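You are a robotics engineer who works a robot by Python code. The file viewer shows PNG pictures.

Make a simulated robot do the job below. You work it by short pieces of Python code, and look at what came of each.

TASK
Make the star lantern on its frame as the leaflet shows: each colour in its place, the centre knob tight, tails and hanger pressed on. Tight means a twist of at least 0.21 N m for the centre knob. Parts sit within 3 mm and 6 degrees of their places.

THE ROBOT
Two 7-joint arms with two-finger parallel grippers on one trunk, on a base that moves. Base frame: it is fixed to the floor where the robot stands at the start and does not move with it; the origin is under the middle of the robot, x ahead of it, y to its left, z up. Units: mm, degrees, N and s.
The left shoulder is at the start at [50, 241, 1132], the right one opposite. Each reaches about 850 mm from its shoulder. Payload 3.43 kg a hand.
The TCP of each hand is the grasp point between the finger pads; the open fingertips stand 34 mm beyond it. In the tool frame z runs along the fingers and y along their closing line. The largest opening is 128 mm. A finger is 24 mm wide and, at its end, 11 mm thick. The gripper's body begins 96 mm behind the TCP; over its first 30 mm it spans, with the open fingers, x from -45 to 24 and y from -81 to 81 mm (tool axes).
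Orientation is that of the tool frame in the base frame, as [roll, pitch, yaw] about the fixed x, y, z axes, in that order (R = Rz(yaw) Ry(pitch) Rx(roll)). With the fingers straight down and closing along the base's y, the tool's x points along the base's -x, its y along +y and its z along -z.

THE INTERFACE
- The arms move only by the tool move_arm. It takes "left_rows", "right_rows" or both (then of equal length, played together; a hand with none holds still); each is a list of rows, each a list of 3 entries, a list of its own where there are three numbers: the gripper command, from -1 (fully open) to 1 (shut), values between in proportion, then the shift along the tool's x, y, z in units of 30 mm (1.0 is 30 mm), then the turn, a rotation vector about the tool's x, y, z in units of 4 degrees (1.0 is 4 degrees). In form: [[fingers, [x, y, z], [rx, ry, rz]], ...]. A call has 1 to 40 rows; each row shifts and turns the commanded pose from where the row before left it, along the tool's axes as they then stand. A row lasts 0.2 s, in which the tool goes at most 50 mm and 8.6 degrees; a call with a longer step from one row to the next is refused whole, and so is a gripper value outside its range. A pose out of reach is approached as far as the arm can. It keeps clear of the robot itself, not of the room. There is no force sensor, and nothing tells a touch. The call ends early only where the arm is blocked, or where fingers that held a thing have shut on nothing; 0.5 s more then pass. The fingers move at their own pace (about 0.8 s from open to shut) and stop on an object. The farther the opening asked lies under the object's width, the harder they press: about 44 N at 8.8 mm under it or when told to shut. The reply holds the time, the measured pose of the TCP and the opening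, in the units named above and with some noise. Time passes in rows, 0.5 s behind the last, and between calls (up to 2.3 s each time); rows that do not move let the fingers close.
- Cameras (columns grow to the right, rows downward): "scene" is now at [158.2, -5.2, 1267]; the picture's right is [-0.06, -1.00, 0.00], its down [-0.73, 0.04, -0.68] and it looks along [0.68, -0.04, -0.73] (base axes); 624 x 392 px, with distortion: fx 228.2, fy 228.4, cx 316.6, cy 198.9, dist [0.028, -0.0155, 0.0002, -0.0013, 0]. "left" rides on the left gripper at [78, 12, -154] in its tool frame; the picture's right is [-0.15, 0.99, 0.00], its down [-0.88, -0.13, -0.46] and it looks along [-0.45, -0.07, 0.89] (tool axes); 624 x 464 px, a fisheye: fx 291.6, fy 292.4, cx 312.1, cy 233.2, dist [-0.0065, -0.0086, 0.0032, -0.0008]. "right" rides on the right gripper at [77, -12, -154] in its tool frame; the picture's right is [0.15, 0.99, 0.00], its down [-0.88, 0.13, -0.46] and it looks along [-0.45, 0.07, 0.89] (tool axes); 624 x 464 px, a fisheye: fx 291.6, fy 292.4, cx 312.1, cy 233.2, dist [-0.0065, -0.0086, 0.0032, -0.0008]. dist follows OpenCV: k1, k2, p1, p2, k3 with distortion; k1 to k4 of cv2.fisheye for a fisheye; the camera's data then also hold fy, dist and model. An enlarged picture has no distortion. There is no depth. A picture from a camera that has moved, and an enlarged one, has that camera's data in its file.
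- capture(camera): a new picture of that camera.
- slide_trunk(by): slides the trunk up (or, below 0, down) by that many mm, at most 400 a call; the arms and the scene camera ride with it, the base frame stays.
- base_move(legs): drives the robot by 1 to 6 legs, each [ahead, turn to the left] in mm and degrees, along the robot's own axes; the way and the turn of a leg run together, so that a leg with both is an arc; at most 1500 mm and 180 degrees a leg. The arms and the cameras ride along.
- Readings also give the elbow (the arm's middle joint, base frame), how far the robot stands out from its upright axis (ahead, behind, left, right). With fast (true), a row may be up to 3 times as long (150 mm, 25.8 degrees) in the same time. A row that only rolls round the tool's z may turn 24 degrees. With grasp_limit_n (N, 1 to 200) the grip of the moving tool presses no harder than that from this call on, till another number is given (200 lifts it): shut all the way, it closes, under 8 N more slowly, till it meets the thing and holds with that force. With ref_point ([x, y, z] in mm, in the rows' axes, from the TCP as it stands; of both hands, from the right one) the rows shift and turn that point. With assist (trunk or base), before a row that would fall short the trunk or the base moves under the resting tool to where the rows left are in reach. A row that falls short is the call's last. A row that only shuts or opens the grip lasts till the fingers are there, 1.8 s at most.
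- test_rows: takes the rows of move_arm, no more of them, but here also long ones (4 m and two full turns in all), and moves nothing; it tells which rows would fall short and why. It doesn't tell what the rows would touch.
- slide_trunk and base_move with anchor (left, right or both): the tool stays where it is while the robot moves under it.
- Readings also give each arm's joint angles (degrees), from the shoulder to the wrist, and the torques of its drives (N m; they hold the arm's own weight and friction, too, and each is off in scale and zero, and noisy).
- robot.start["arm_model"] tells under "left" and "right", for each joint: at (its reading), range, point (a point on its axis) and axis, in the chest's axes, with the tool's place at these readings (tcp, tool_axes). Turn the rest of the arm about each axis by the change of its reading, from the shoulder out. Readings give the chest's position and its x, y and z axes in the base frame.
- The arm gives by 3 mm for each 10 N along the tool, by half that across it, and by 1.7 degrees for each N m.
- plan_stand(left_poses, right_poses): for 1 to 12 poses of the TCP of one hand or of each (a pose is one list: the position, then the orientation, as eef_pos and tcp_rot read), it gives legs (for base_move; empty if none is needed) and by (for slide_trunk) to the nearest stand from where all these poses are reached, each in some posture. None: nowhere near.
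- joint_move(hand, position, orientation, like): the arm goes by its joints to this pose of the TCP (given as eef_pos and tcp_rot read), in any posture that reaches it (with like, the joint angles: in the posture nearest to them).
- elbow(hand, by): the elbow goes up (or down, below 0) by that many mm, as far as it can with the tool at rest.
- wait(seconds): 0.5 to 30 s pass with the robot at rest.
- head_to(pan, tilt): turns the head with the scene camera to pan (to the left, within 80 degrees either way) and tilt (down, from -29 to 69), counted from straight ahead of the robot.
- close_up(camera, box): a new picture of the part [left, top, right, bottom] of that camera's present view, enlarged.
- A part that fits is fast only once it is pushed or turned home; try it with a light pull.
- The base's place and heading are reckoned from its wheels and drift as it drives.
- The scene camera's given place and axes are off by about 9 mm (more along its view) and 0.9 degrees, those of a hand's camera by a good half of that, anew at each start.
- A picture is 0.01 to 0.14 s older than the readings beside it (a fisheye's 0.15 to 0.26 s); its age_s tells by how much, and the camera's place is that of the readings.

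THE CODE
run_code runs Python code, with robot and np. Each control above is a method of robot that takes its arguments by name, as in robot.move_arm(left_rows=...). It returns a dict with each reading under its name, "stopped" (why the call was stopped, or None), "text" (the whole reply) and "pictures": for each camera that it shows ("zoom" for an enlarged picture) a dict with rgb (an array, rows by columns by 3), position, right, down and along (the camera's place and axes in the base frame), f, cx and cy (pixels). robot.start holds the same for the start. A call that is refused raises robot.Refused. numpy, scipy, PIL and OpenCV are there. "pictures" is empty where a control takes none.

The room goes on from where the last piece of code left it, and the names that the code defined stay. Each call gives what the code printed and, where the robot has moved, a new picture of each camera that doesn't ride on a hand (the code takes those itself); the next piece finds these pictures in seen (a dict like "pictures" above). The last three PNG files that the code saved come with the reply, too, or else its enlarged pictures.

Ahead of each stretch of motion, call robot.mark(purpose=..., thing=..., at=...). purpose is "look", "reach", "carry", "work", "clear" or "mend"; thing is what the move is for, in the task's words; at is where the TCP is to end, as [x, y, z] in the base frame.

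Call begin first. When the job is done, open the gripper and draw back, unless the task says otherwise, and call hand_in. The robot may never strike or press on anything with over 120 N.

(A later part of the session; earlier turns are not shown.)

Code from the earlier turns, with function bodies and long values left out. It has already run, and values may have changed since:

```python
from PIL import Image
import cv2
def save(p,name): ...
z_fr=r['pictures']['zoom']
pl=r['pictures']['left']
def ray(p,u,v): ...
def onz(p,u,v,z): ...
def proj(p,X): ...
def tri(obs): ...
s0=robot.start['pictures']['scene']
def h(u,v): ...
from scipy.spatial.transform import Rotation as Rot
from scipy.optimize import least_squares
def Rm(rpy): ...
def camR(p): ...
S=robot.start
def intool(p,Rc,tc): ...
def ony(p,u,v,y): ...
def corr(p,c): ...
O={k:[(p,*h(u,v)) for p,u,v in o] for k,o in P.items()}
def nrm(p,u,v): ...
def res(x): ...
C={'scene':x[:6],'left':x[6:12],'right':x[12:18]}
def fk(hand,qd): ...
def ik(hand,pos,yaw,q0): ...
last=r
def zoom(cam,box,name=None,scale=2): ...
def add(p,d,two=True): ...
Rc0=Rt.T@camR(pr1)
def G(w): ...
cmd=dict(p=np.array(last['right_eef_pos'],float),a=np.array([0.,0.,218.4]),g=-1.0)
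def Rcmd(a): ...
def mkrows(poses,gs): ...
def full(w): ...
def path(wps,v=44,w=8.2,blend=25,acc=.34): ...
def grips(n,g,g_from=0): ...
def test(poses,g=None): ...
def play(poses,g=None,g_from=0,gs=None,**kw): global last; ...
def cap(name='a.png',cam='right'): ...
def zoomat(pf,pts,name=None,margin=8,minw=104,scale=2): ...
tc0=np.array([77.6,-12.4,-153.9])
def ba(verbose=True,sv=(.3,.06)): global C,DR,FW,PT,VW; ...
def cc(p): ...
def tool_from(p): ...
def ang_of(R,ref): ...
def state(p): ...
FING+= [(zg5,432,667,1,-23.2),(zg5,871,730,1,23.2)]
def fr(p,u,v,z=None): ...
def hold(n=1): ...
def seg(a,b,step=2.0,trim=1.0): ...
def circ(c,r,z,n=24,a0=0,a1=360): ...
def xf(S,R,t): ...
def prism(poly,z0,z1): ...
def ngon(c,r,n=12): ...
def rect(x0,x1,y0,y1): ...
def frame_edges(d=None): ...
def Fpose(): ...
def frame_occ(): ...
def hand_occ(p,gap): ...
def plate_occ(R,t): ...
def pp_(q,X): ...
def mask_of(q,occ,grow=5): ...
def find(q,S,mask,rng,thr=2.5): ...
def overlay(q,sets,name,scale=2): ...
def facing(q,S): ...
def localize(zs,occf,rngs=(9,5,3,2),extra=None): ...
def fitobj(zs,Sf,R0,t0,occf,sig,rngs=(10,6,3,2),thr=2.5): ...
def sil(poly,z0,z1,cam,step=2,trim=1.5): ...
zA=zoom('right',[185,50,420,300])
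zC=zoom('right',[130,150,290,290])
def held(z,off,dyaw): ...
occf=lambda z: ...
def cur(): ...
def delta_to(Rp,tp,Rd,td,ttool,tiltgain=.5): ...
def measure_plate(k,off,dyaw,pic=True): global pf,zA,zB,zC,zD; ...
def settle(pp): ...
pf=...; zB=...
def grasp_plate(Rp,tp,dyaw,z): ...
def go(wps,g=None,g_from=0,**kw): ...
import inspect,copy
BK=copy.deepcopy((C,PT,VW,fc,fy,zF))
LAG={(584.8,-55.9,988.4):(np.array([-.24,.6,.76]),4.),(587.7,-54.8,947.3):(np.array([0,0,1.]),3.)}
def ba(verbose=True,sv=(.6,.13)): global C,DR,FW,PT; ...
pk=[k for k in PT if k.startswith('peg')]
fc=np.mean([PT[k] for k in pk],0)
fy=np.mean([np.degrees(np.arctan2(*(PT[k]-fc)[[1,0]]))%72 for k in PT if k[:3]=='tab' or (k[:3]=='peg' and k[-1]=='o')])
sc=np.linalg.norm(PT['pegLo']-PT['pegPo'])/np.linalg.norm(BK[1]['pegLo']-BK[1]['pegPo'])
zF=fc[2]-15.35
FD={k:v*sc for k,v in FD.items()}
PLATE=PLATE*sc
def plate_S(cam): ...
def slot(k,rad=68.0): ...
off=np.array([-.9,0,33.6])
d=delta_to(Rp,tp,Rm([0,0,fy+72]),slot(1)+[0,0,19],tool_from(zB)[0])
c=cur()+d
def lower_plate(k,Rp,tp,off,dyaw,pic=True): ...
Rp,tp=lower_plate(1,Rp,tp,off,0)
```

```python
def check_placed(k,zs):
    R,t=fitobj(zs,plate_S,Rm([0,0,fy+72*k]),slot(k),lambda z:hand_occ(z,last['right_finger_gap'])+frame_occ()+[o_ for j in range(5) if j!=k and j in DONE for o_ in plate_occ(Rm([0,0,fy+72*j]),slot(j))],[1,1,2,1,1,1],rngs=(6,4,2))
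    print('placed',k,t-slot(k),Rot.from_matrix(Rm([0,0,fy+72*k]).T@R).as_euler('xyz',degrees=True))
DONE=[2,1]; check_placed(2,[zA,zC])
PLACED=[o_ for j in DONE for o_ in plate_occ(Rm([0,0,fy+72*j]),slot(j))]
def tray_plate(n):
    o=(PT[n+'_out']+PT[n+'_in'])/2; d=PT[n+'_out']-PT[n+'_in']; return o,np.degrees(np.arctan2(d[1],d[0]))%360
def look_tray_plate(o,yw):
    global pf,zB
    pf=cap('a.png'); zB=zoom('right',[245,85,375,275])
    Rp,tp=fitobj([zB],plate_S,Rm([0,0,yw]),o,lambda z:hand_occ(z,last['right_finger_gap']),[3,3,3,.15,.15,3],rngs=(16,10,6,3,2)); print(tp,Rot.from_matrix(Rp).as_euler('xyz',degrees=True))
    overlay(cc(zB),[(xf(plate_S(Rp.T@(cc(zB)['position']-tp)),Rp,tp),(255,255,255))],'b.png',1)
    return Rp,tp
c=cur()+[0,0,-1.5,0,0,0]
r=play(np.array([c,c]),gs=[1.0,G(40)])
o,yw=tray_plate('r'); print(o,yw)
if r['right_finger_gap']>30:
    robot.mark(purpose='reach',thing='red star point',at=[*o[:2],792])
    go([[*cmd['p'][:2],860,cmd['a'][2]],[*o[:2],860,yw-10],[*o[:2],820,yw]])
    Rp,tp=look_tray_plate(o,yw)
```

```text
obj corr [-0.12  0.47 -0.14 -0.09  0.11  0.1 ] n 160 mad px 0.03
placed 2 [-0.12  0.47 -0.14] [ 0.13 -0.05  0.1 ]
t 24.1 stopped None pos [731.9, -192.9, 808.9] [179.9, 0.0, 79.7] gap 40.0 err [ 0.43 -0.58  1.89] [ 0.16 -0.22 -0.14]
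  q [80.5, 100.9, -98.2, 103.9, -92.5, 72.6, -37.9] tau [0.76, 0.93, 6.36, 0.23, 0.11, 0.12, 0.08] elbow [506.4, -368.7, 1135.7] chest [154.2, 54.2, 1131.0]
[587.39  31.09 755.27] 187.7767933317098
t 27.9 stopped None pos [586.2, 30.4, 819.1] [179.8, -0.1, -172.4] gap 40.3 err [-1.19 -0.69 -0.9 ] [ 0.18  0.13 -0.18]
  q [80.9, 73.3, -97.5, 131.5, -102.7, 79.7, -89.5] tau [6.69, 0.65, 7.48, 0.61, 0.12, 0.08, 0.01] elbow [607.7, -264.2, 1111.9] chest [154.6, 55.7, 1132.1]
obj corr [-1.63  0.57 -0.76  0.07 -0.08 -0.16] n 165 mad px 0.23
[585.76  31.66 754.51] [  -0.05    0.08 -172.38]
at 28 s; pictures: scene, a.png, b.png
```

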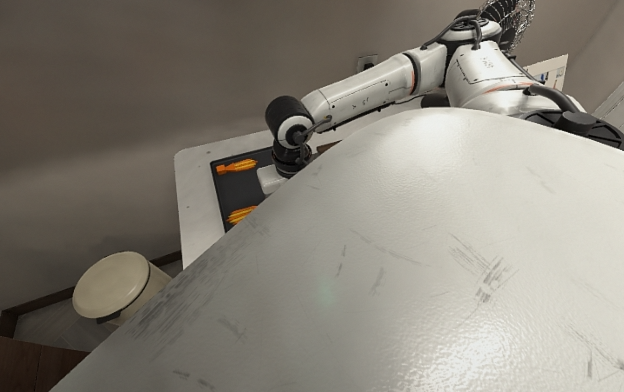

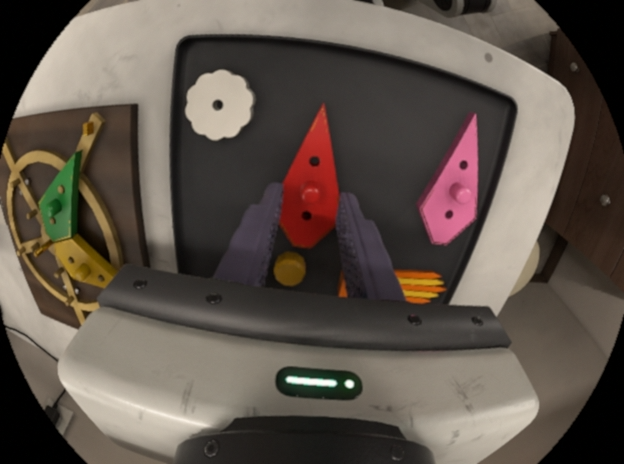

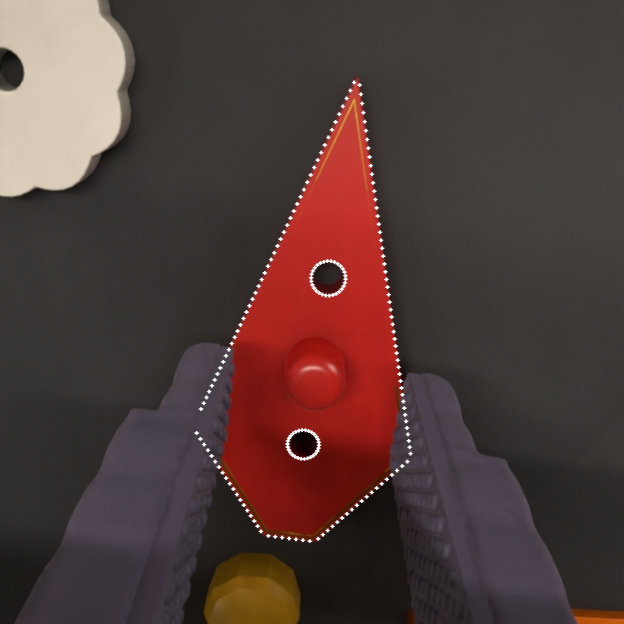

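```python
zros=zoom('right',[170,55,270,155],'b.png'); zknob=zoom('right',[245,225,335,315],'c.png')
def grasp_plate(Rp,tp,dyaw,z):
    m=state(z)[0]; yp=Rot.from_matrix(Rp).as_euler('xyz',degrees=True)[2]-dyaw
    d=np.r_[tp+[0,0,36.2]-m[:3],0,0,(yp-m[5]+180)%360-180]; print('down',d)
    play(path([cur()+d],v=22,acc=.5)); r=play(hold(),1.0)
    return 10<r['right_finger_gap']<19
off=np.array([0,0,36.])
if grasp_plate(Rp,tp,0,zB):
    t=slot(0)+[0,0,36]; yw=fy
    robot.mark(purpose='carry',thing='red star point',at=t.tolist())
    go([[*cmd['p'][:2],865,cmd['a'][2]],[*t[:2],865,yw],[*t[:2],t[2]+21,yw]],v=40,blend=22)
    Rp,tp=measure_plate(0,off,0)
```

```text
tool [585.8   31.79 818.83   0.06  -0.01 187.59] minus cmd [-1.59  0.71 -1.17  0.06 -0.01 -0.18]
down [ -0.04  -0.14 -28.12   0.     0.     0.03]
t 28.9 stopped None pos [585.1, 30.9, 792.1] [179.8, -0.1, -172.4] gap 40.3 err [-2.25 -0.05  0.22] [ 0.18  0.13 -0.2 ]
  q [77.3, 72.0, -99.3, 129.6, -106.9, 76.2, -89.1] tau [6.06, 1.95, 6.65, 1.22, -0.08, 0.02, -0.04] elbow [612.8, -258.2, 1105.4] chest [154.7, 55.8, 1132.1]
t 29.7 stopped None pos [585.1, 30.6, 791.8] [179.9, -0.1, -172.1] gap 14.3 err [-2.25 -0.35 -0.08] [0.09 0.11 0.1 ]
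  q [77.3, 72.1, -99.3, 129.6, -107.0, 76.2, -89.4] tau [6.56, 1.74, 7.12, 1.38, 0.07, 0.08, 0.03] elbow [612.8, -258.2, 1105.4] chest [154.7, 55.7, 1132.1]
t 35.4 stopped None pos [784.5, -251.5, 831.2] [-180.0, -0.3, 7.8] gap 14.3 err [-0.81  0.32  0.05] [ 0.04 -0.3  -0.02]
  q [82.8, 99.4, -95.7, 87.5, -88.4, 77.1, 18.6] tau [2.66, 1.65, 8.27, -0.3, 0.04, 0.02, -0.05] elbow [511.5, -362.3, 1132.5] chest [155.2, 54.8, 1130.6]
view corr [-1.7  -0.02 -0.19  0.1   0.12 -0.23] n 169 mad px 0.33
view corr [-1.79  0.08 -0.15  0.12  0.14 -0.22] n 418 mad px 0.32
obj corr [-0.11  0.25 -0.21  0.29 -0.61 -0.19] n 120 mad px 0.21
plate minus slot [-0.68  1.14 21.58] tilt [ 0.22 -0.89] yaw -0.09
at 35 s; pictures: scene, b.png, c.png, a.png
```

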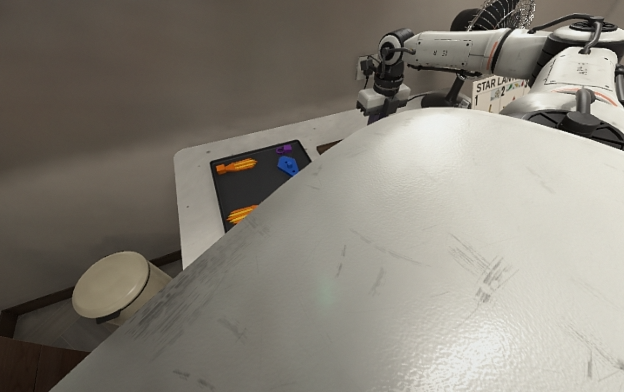

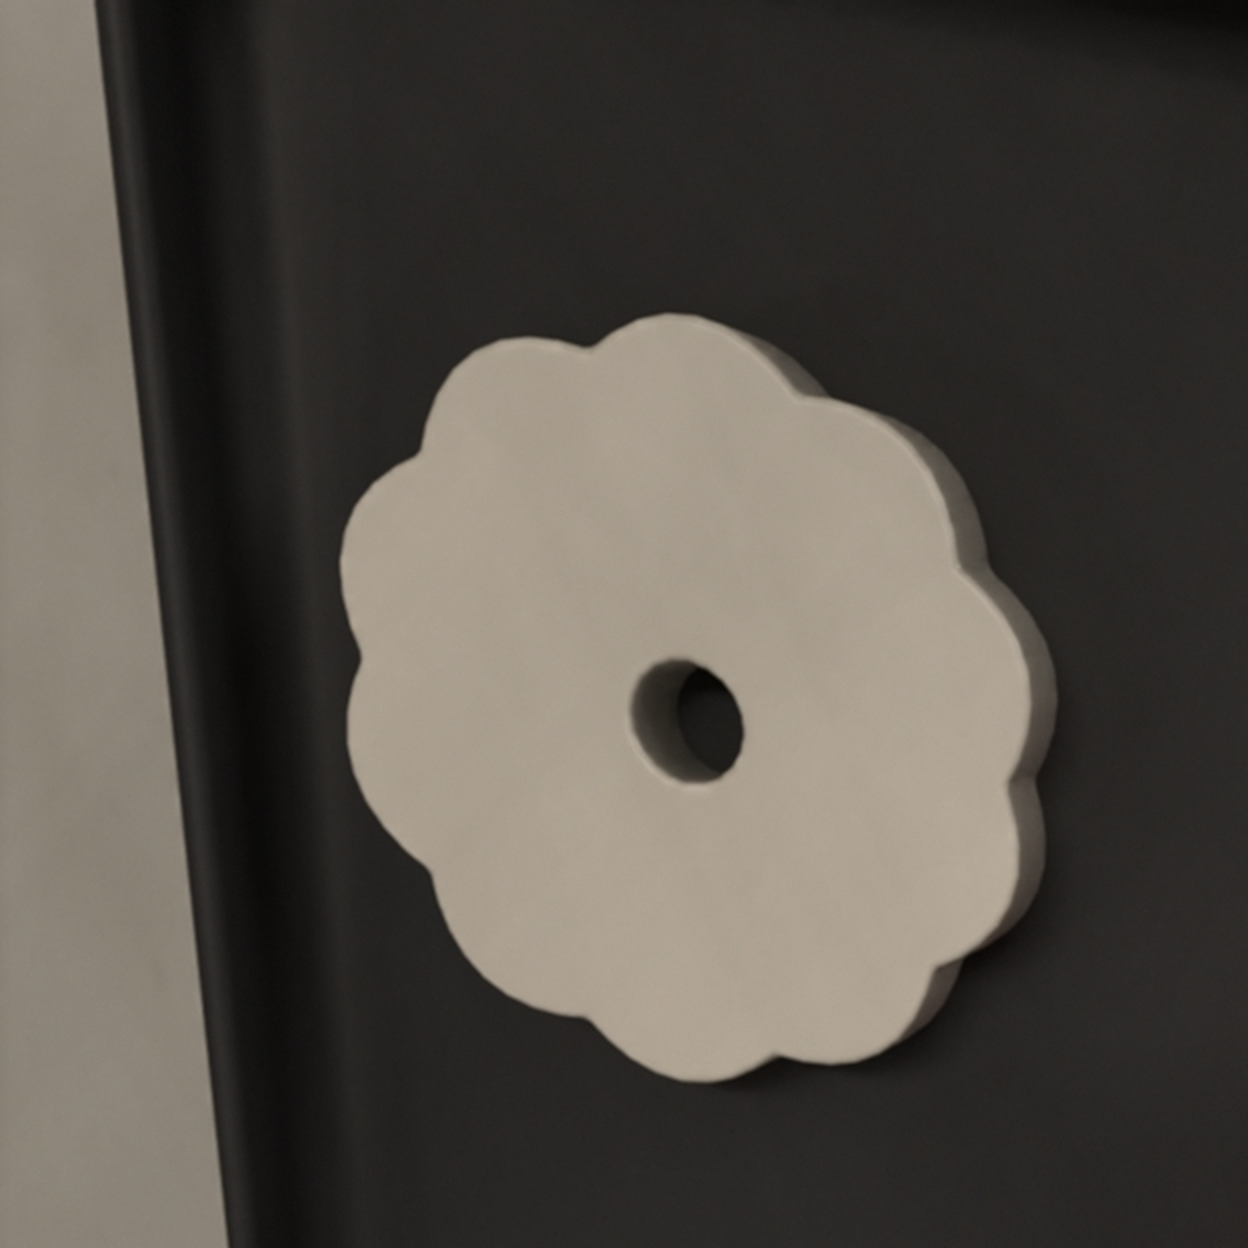

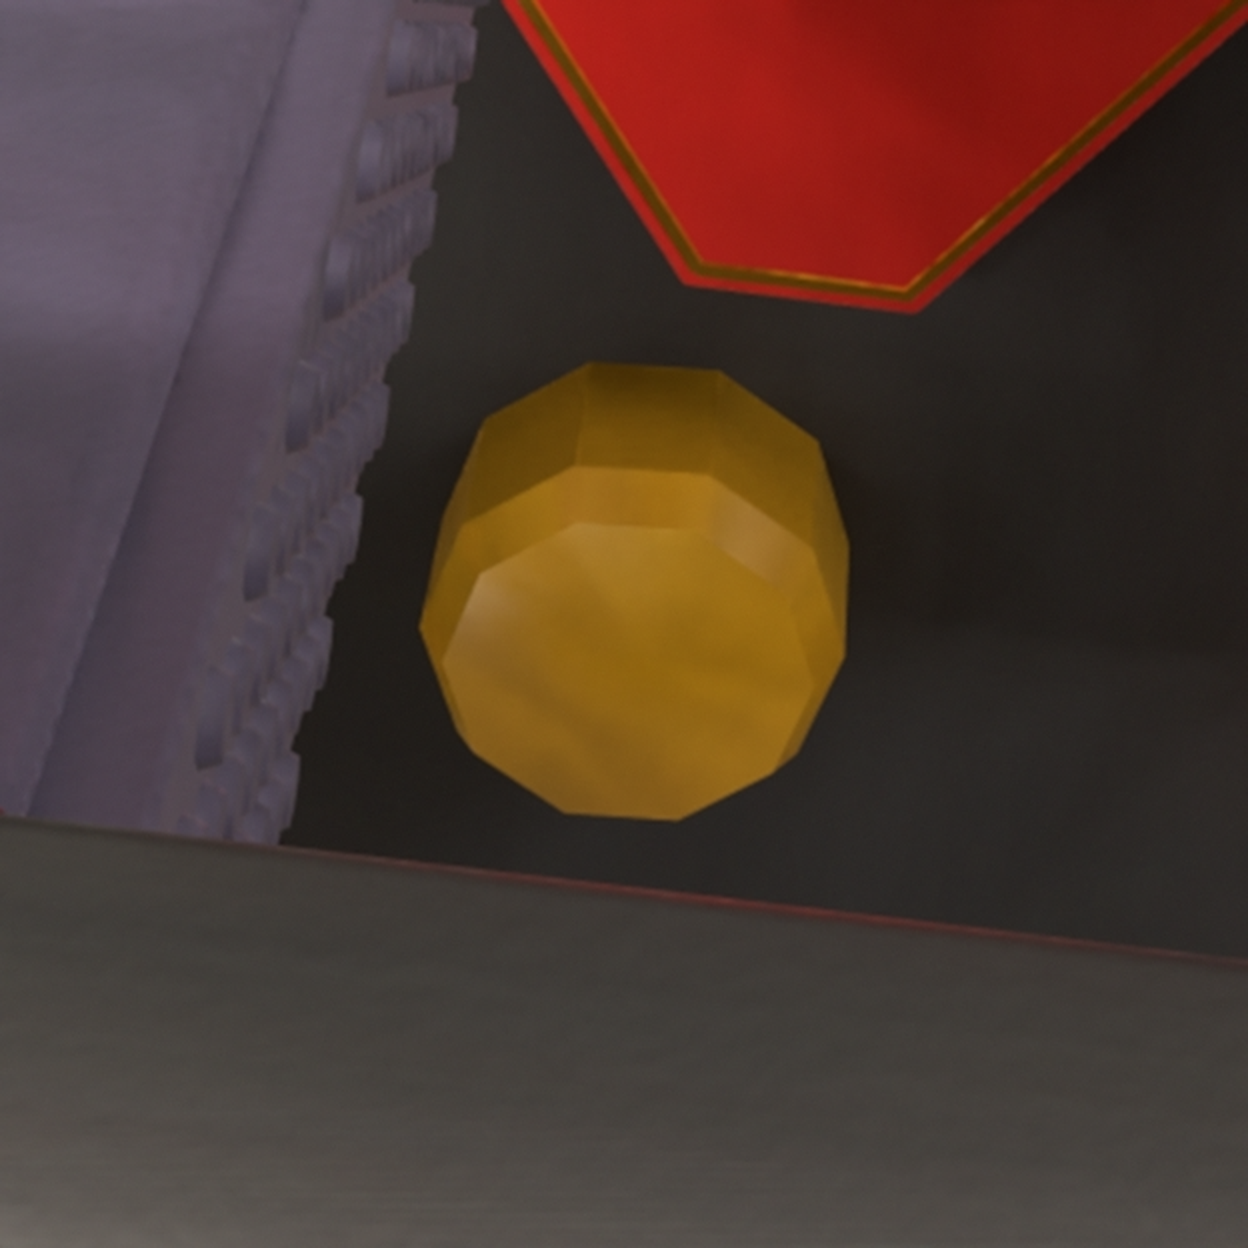

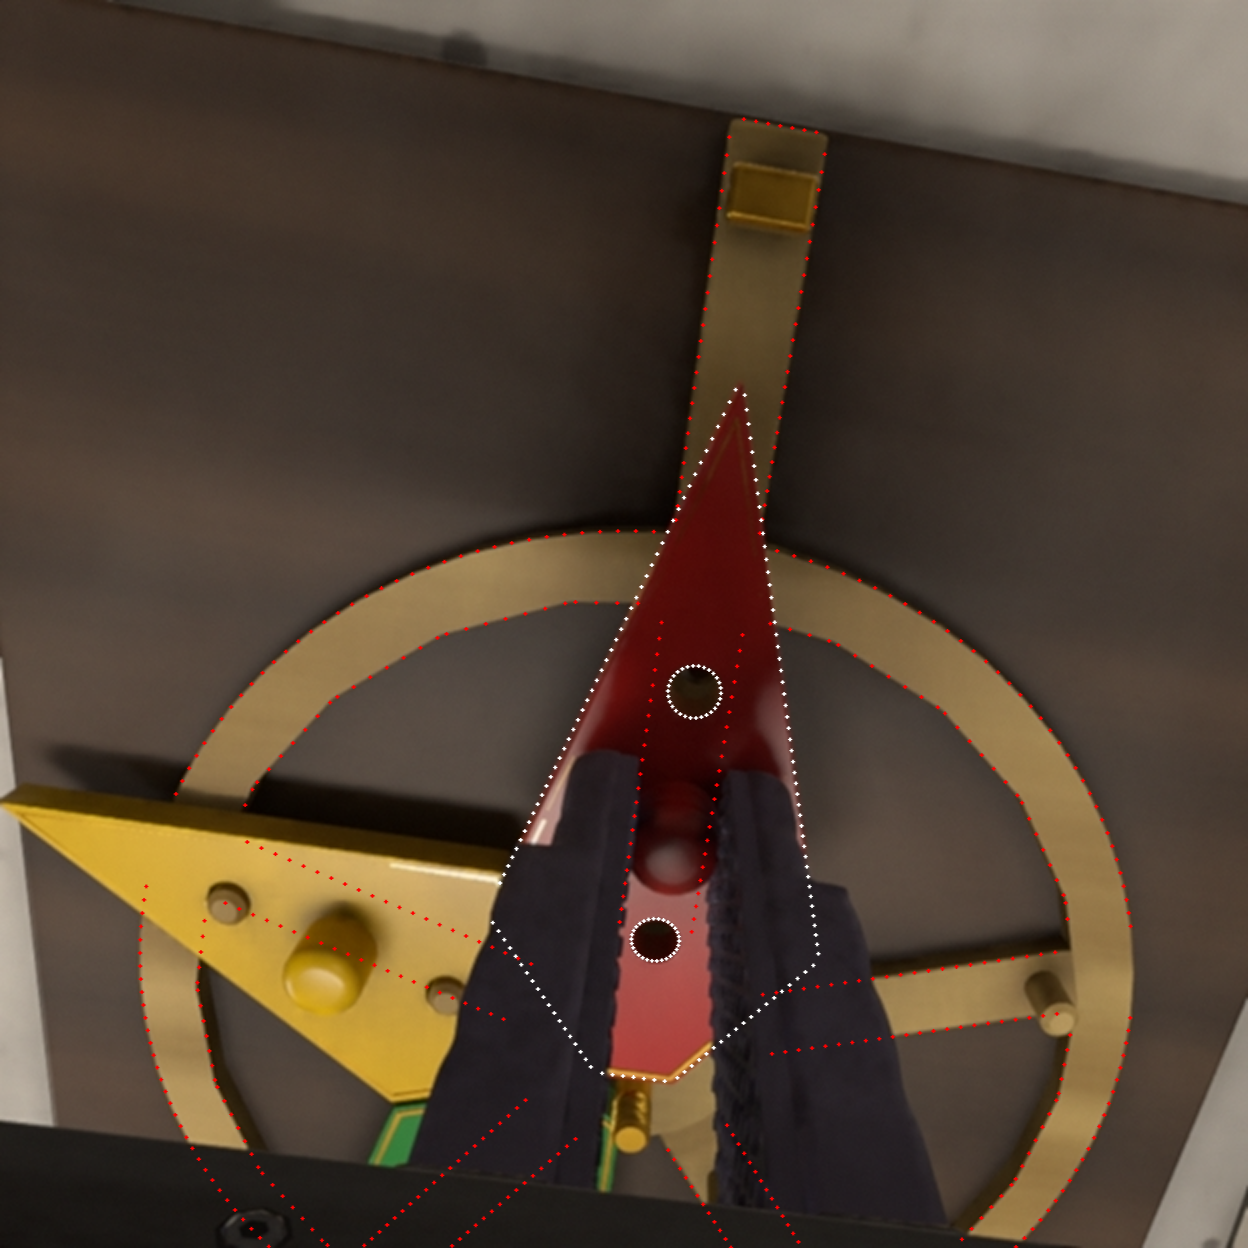

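```python
check_placed(1,[zA,zC])
ztabH=zoom('right',[295,35,370,110],'b.png')
def lower_plate(k,Rp,tp,off,dyaw,pic=True):
    d=delta_to(Rp,tp,Rm([0,0,fy+72*k]),slot(k)+[0,0,-1.2],tool_from(zB)[0],.3); print('lower',d)
    a=d.copy(); a[2]=min(-1,17.5-(tp[2]-slot(k)[2])); c=cur()
    play(np.array([c+a,c+a+.25*(d-a),c+a+.6*(d-a),c+a+.9*(d-a),c+d]))
    return measure_plate(k,off,dyaw,pic)
Rp,tp=lower_plate(0,Rp,tp,off,0)
```

```text
obj corr [ 0.03  0.19  0.32 -0.16  0.29 -0.25] n 182 mad px 0.01
placed 1 [0.03 0.19 0.32] [ 0.26  0.21 -0.25]
lower [  0.84  -1.08 -22.78  -0.1    0.26   0.08]
t 36.7 stopped None pos [784.6, -252.6, 810.0] [-179.9, 0.1, 7.9] gap 14.3 err [-1.55  0.3   1.63] [ 0.19 -0.14 -0.  ]
  q [80.8, 97.9, -97.9, 85.5, -87.2, 73.1, 17.7] tau [1.58, 2.24, 7.13, -0.33, 0.05, -0.18, 0.04] elbow [519.0, -359.4, 1132.0] chest [154.0, 55.3, 1129.8]
view corr [-0.42 -0.12  0.59  0.03  0.07 -0.17] n 154 mad px 0.33
view corr [-0.54 -0.12  0.62  0.04  0.09 -0.16] n 376 mad px 0.33
obj corr [-1.09 -0.28 -1.7   3.83 -0.97 -0.18] n 123 mad px 0.3
plate minus slot [-1.   -0.38 -1.74] tilt [ 3.82 -1.37] yaw -0.06
at 37 s; pictures: scene, b.png, a.png
```

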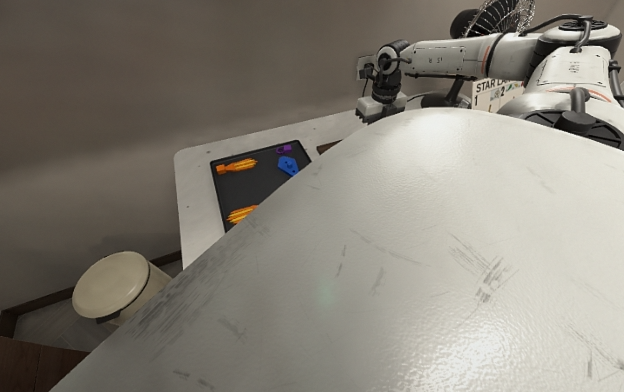

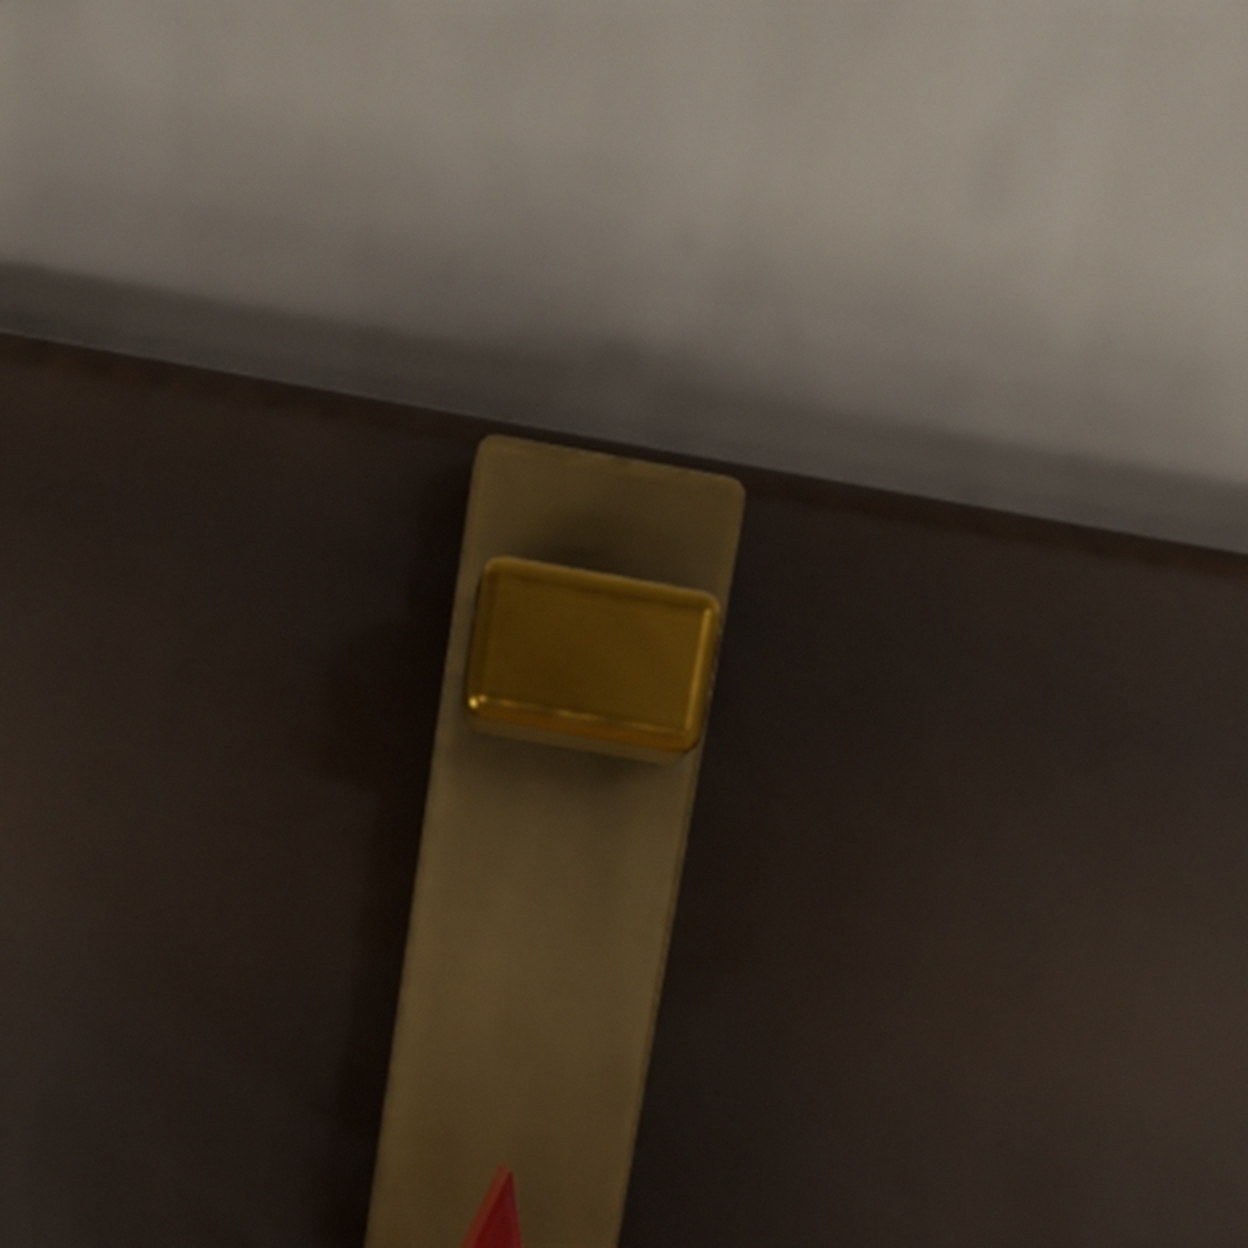

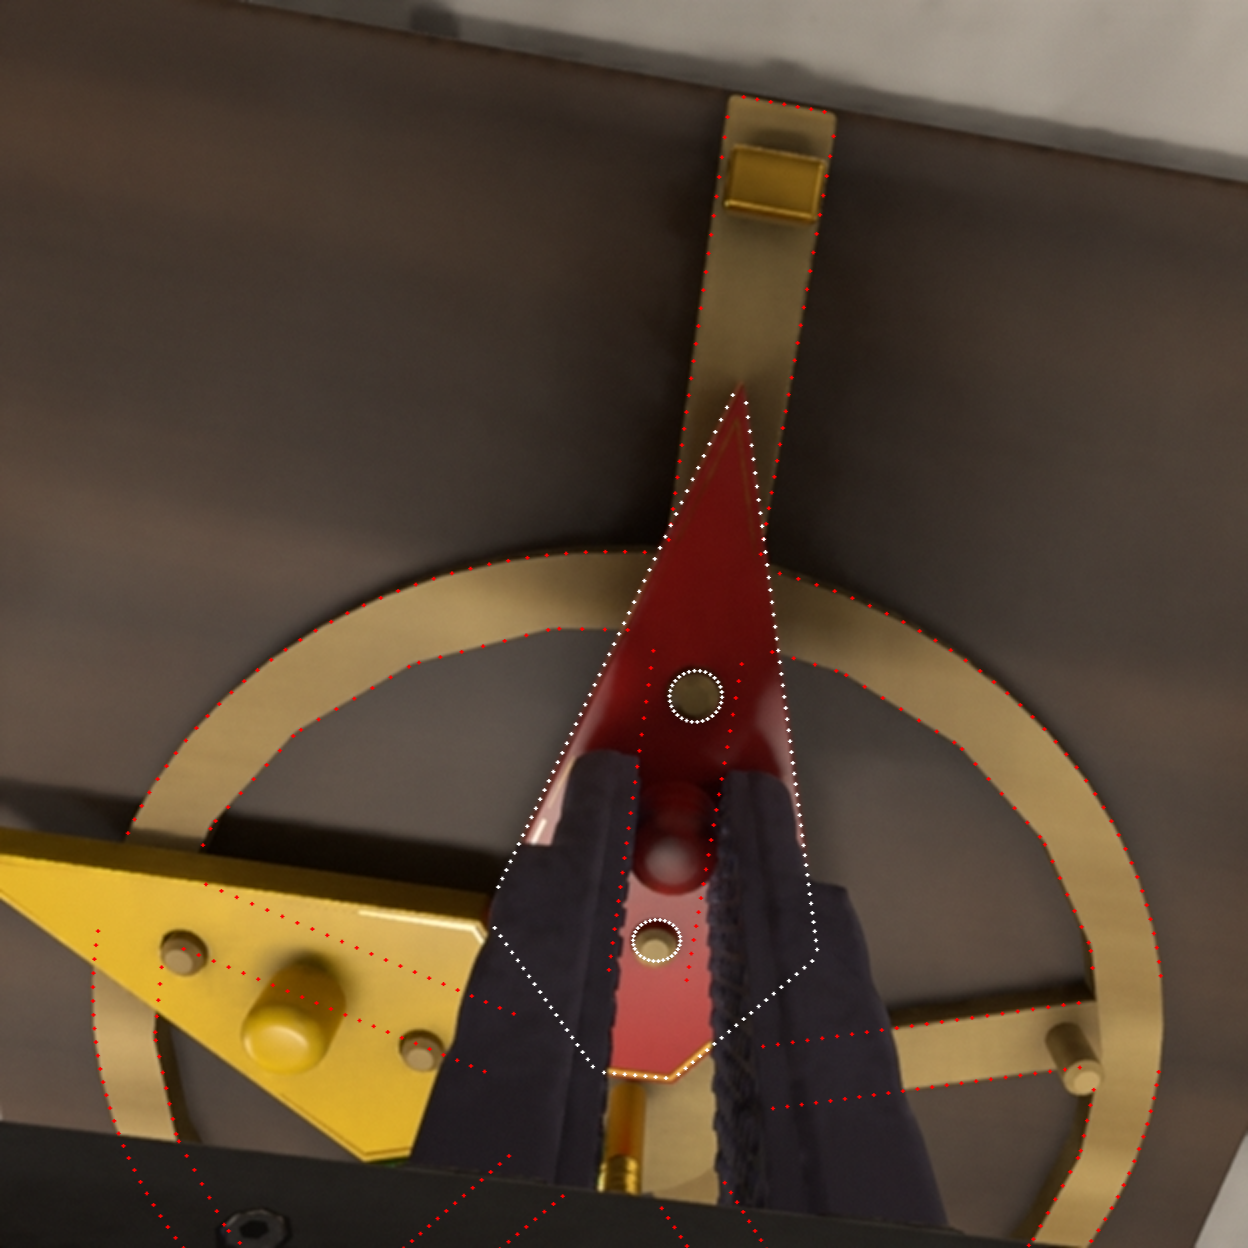

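```python
DONE.append(0); PLACED=[o_ for j in DONE for o_ in plate_occ(Rm([0,0,fy+72*j]),slot(j))]
robot.mark(purpose='clear',thing='red star point',at=[*cmd['p'][:2],860])
r=play(hold(),G(40))
o,yw=tray_plate('p'); print(o,yw)
if r['right_finger_gap']>30:
    robot.mark(purpose='reach',thing='pink star point',at=[*o[:2],792])
    go([[*cmd['p'][:2],860,cmd['a'][2]],[*o[:2],860,yw-180],[*o[:2],820,yw-180]])
    Rp,tp=look_tray_plate(o,yw)
```

```text
t 37.4 stopped None pos [786.7, -253.7, 809.3] [180.0, 0.0, 7.8] gap 40.2 err [ 0.55 -0.8   0.93] [ 0.1  -0.26 -0.1 ]
  q [80.7, 97.9, -98.0, 85.6, -87.3, 73.0, 17.9] tau [2.69, 2.29, 7.35, -0.06, 0.17, 0.0, -0.04] elbow [519.0, -359.4, 1132.0] chest [154.5, 55.1, 1129.6]
[548.55 156.13 755.27] 188.77250743435272
t 41.0 stopped None pos [550.3, 157.4, 817.7] [-179.9, -0.1, 8.8] gap 40.1 err [ 1.75  1.27 -2.3 ] [ 0.11 -0.08  0.03]
  q [83.1, 45.5, -97.5, 119.9, -100.6, 81.7, 105.3] tau [10.11, 0.97, 7.94, 0.9, 0.0, 0.0, -0.04] elbow [652.6, -120.2, 1103.7] chest [155.0, 55.6, 1131.4]
obj corr [-2.   -2.69 -2.84 -0.08  0.24 -0.08] n 183 mad px 0.41
[546.55 153.44 752.43] [   0.04   -0.25 -171.31]
at 41 s; pictures: scene, a.png, b.png
```

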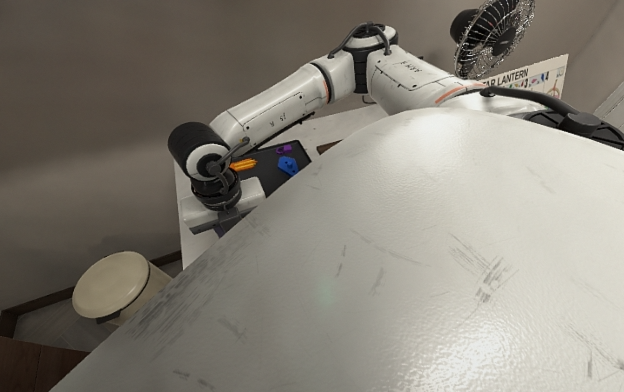

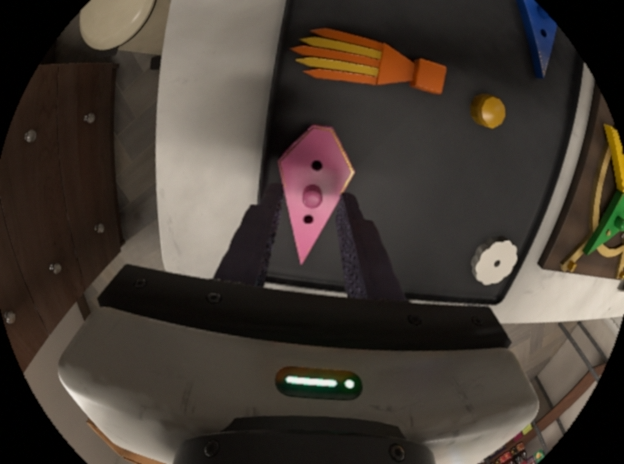

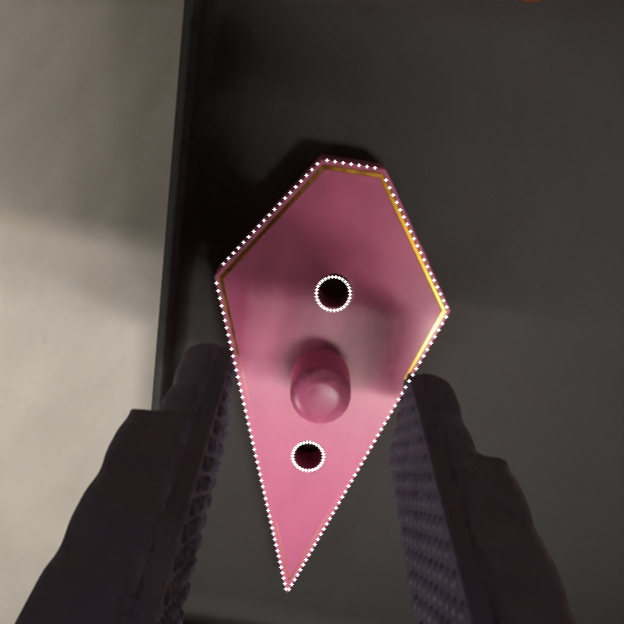

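```python
def sil2(poly,z1,cam,step=2,trim=1.5,lim=.02):
    L=[]
    for a,b in zip(poly,np.roll(poly,-1,0)):
        d=(b-a)/np.linalg.norm(b-a); f_=np.dot([d[1],-d[0]],cam[:2]-a)/cam[2]
        if f_<lim: L.append(seg([*a,z1],[*b,z1],step,trim))
    return np.concatenate(L)
plate_S1=plate_S
def plate_S(cam): return np.concatenate([sil2(PLATE,0,cam,lim=9),circ([24,0],4.5,0,30),circ([-24,0],4.5,0,30)])
Rp,tp=look_tray_plate(o,yw)
overlay(cc(zB),[(xf(plate_S(Rp.T@(cc(zB)['position']-tp)),Rp,tp),(255,255,255))],'b.png',2)
def plate_S2(cam): return np.concatenate([sil2(PLATE,0,cam),circ([24,0],4.5,0,30),circ([-24,0],4.5,0,30)])
print(fitobj([zB],plate_S2,Rm([0,0,yw]),o,lambda z:hand_occ(z,40),[3,3,3,.15,.15,3],rngs=(16,10,6,3,2))[1])
zt1b=zoom('right',[285,20,510,135],'c.png')
```

```text
obj corr [-0.51 -2.36  0.11  0.02  0.   -0.13] n 188 mad px 0.2
[548.04 153.77 755.38] [  -0.02    0.   -171.36]
obj corr [-0.55 -2.37  0.04  0.01 -0.   -0.13] n 161 mad px 0.04
[548.   153.76 755.31]
at 41 s; pictures: a.png, b.png, c.png
```

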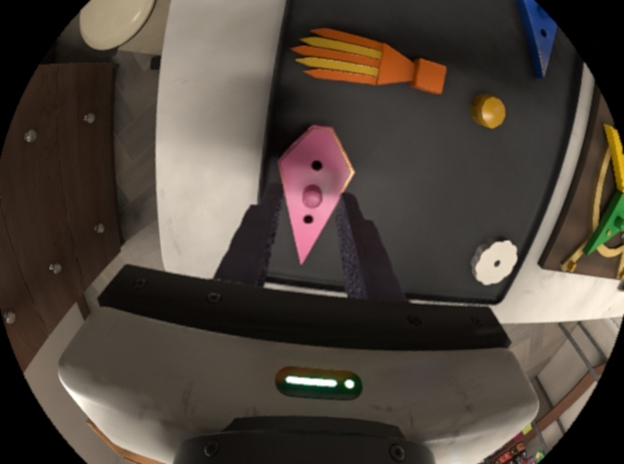

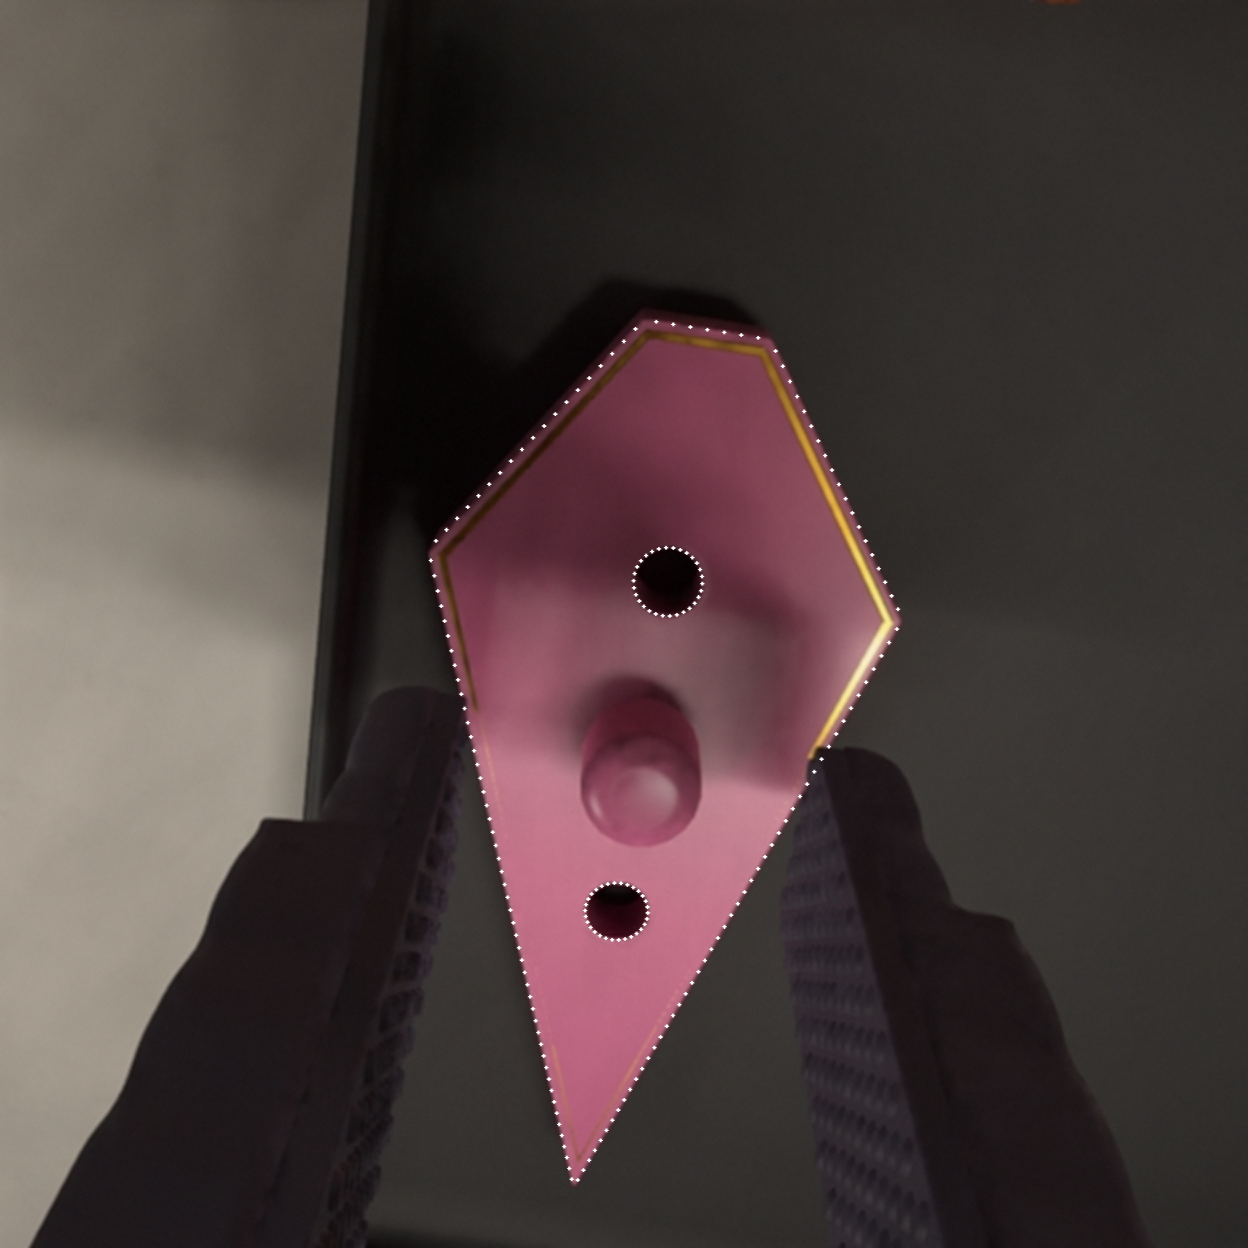

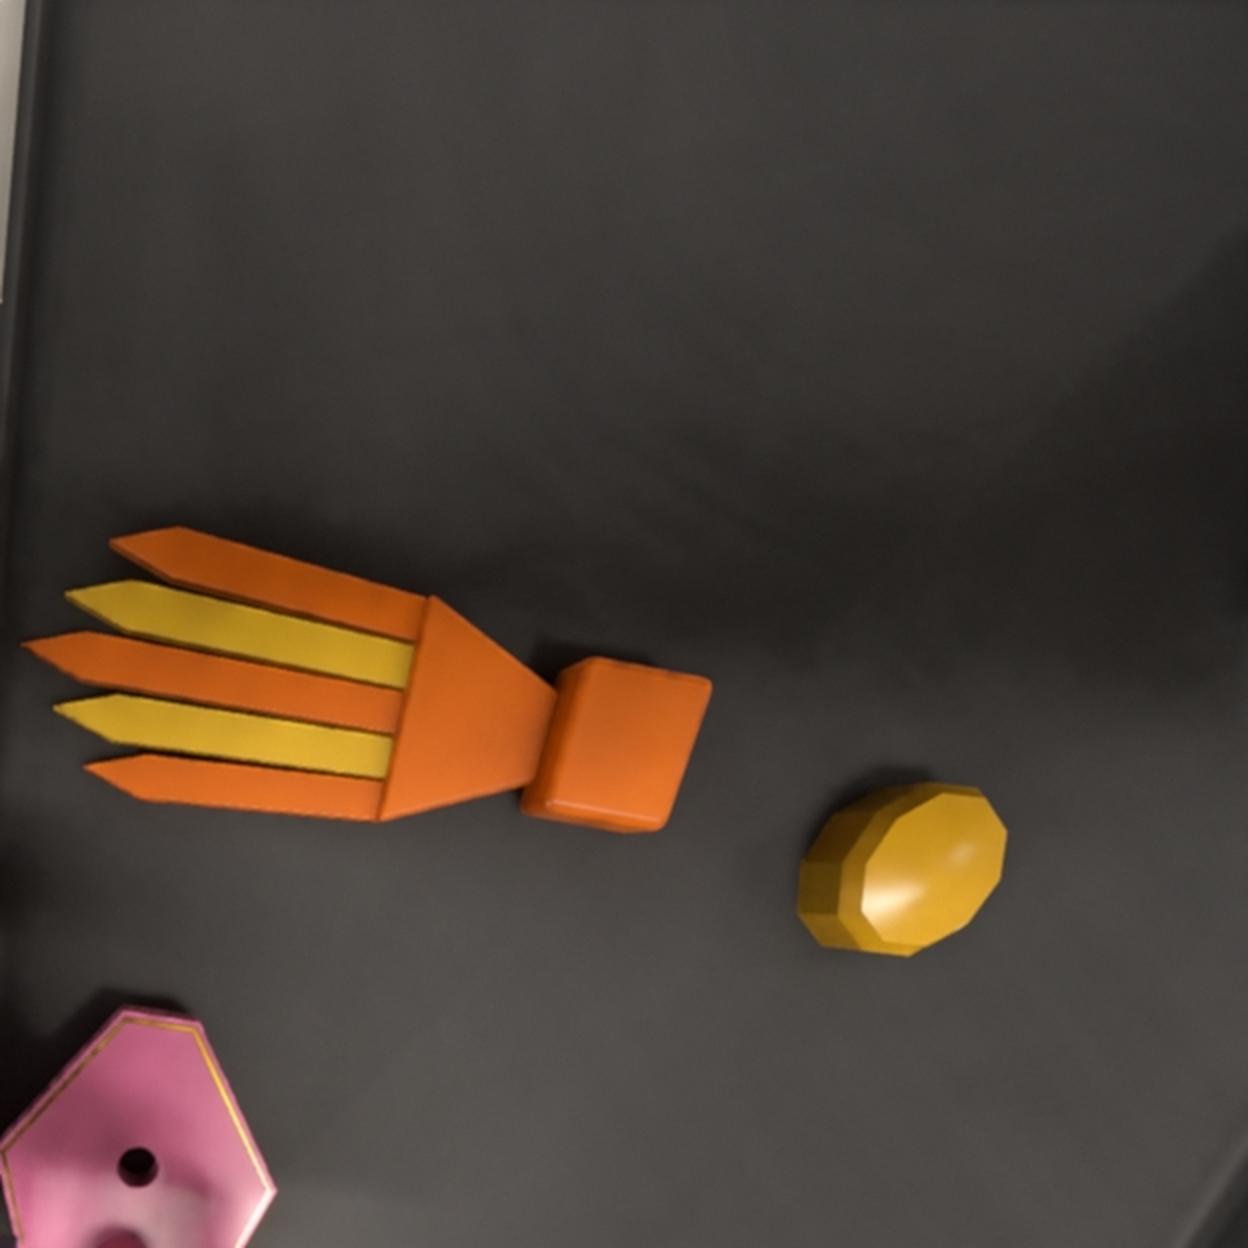

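```python
plate_S=plate_S2
zs=zoom('scene',[160,110,290,240])
t_,R_=tool_from(zB)
def boxpts(x0,x1,y0,y1,z0,z1):
    L=[]
    for z in(z0,z1):
        r_=rect(x0,x1,y0,y1)
        for a,b in zip(r_,np.roll(r_,-1,0)): L.append(seg([*a,z],[*b,z],3,0)); L.append(seg([*a,z0],[*a,z1],3,0))
    return np.concatenate(L)
overlay(cc(zs),[(xf(boxpts(-45,24,-81,81,-96,-126),R_,t_),(255,0,0))],'a.png')
q=cc(s0); t0_=np.array(S['right_eef_pos']); R0_=Rm(S['right_tcp_rot'])
im=cv2.resize(s0['rgb'],None,fx=2,fy=2,interpolation=cv2.INTER_CUBIC)
for hand in('right','left'):
    for u,v in proj(q,xf(boxpts(-45,24,-81,81,-96,-126),Rm(S[hand+'_tcp_rot']),np.array(S[hand+'_eef_pos']))[:,:3]): cv2.circle(im,(int(u*2+.5),int(v*2+.5)),1,(255,0,0),-1)
Image.fromarray(im).save('b.png')
def to_now(X): return Rm([0,0,DR[2]]).T@(X-[DR[0],DR[1],0])
LT=to_now(tri([(cc(s0),467,104),(cc(pl),53,391)])[0]); LB=to_now(onz(cc(z_fr),610,330,741)); print(LT,LB)
```

```text
[ 707.12 -431.23 1003.27] [ 567.95 -467.67  741.  ]
at 41 s; pictures: a.png, b.png
```

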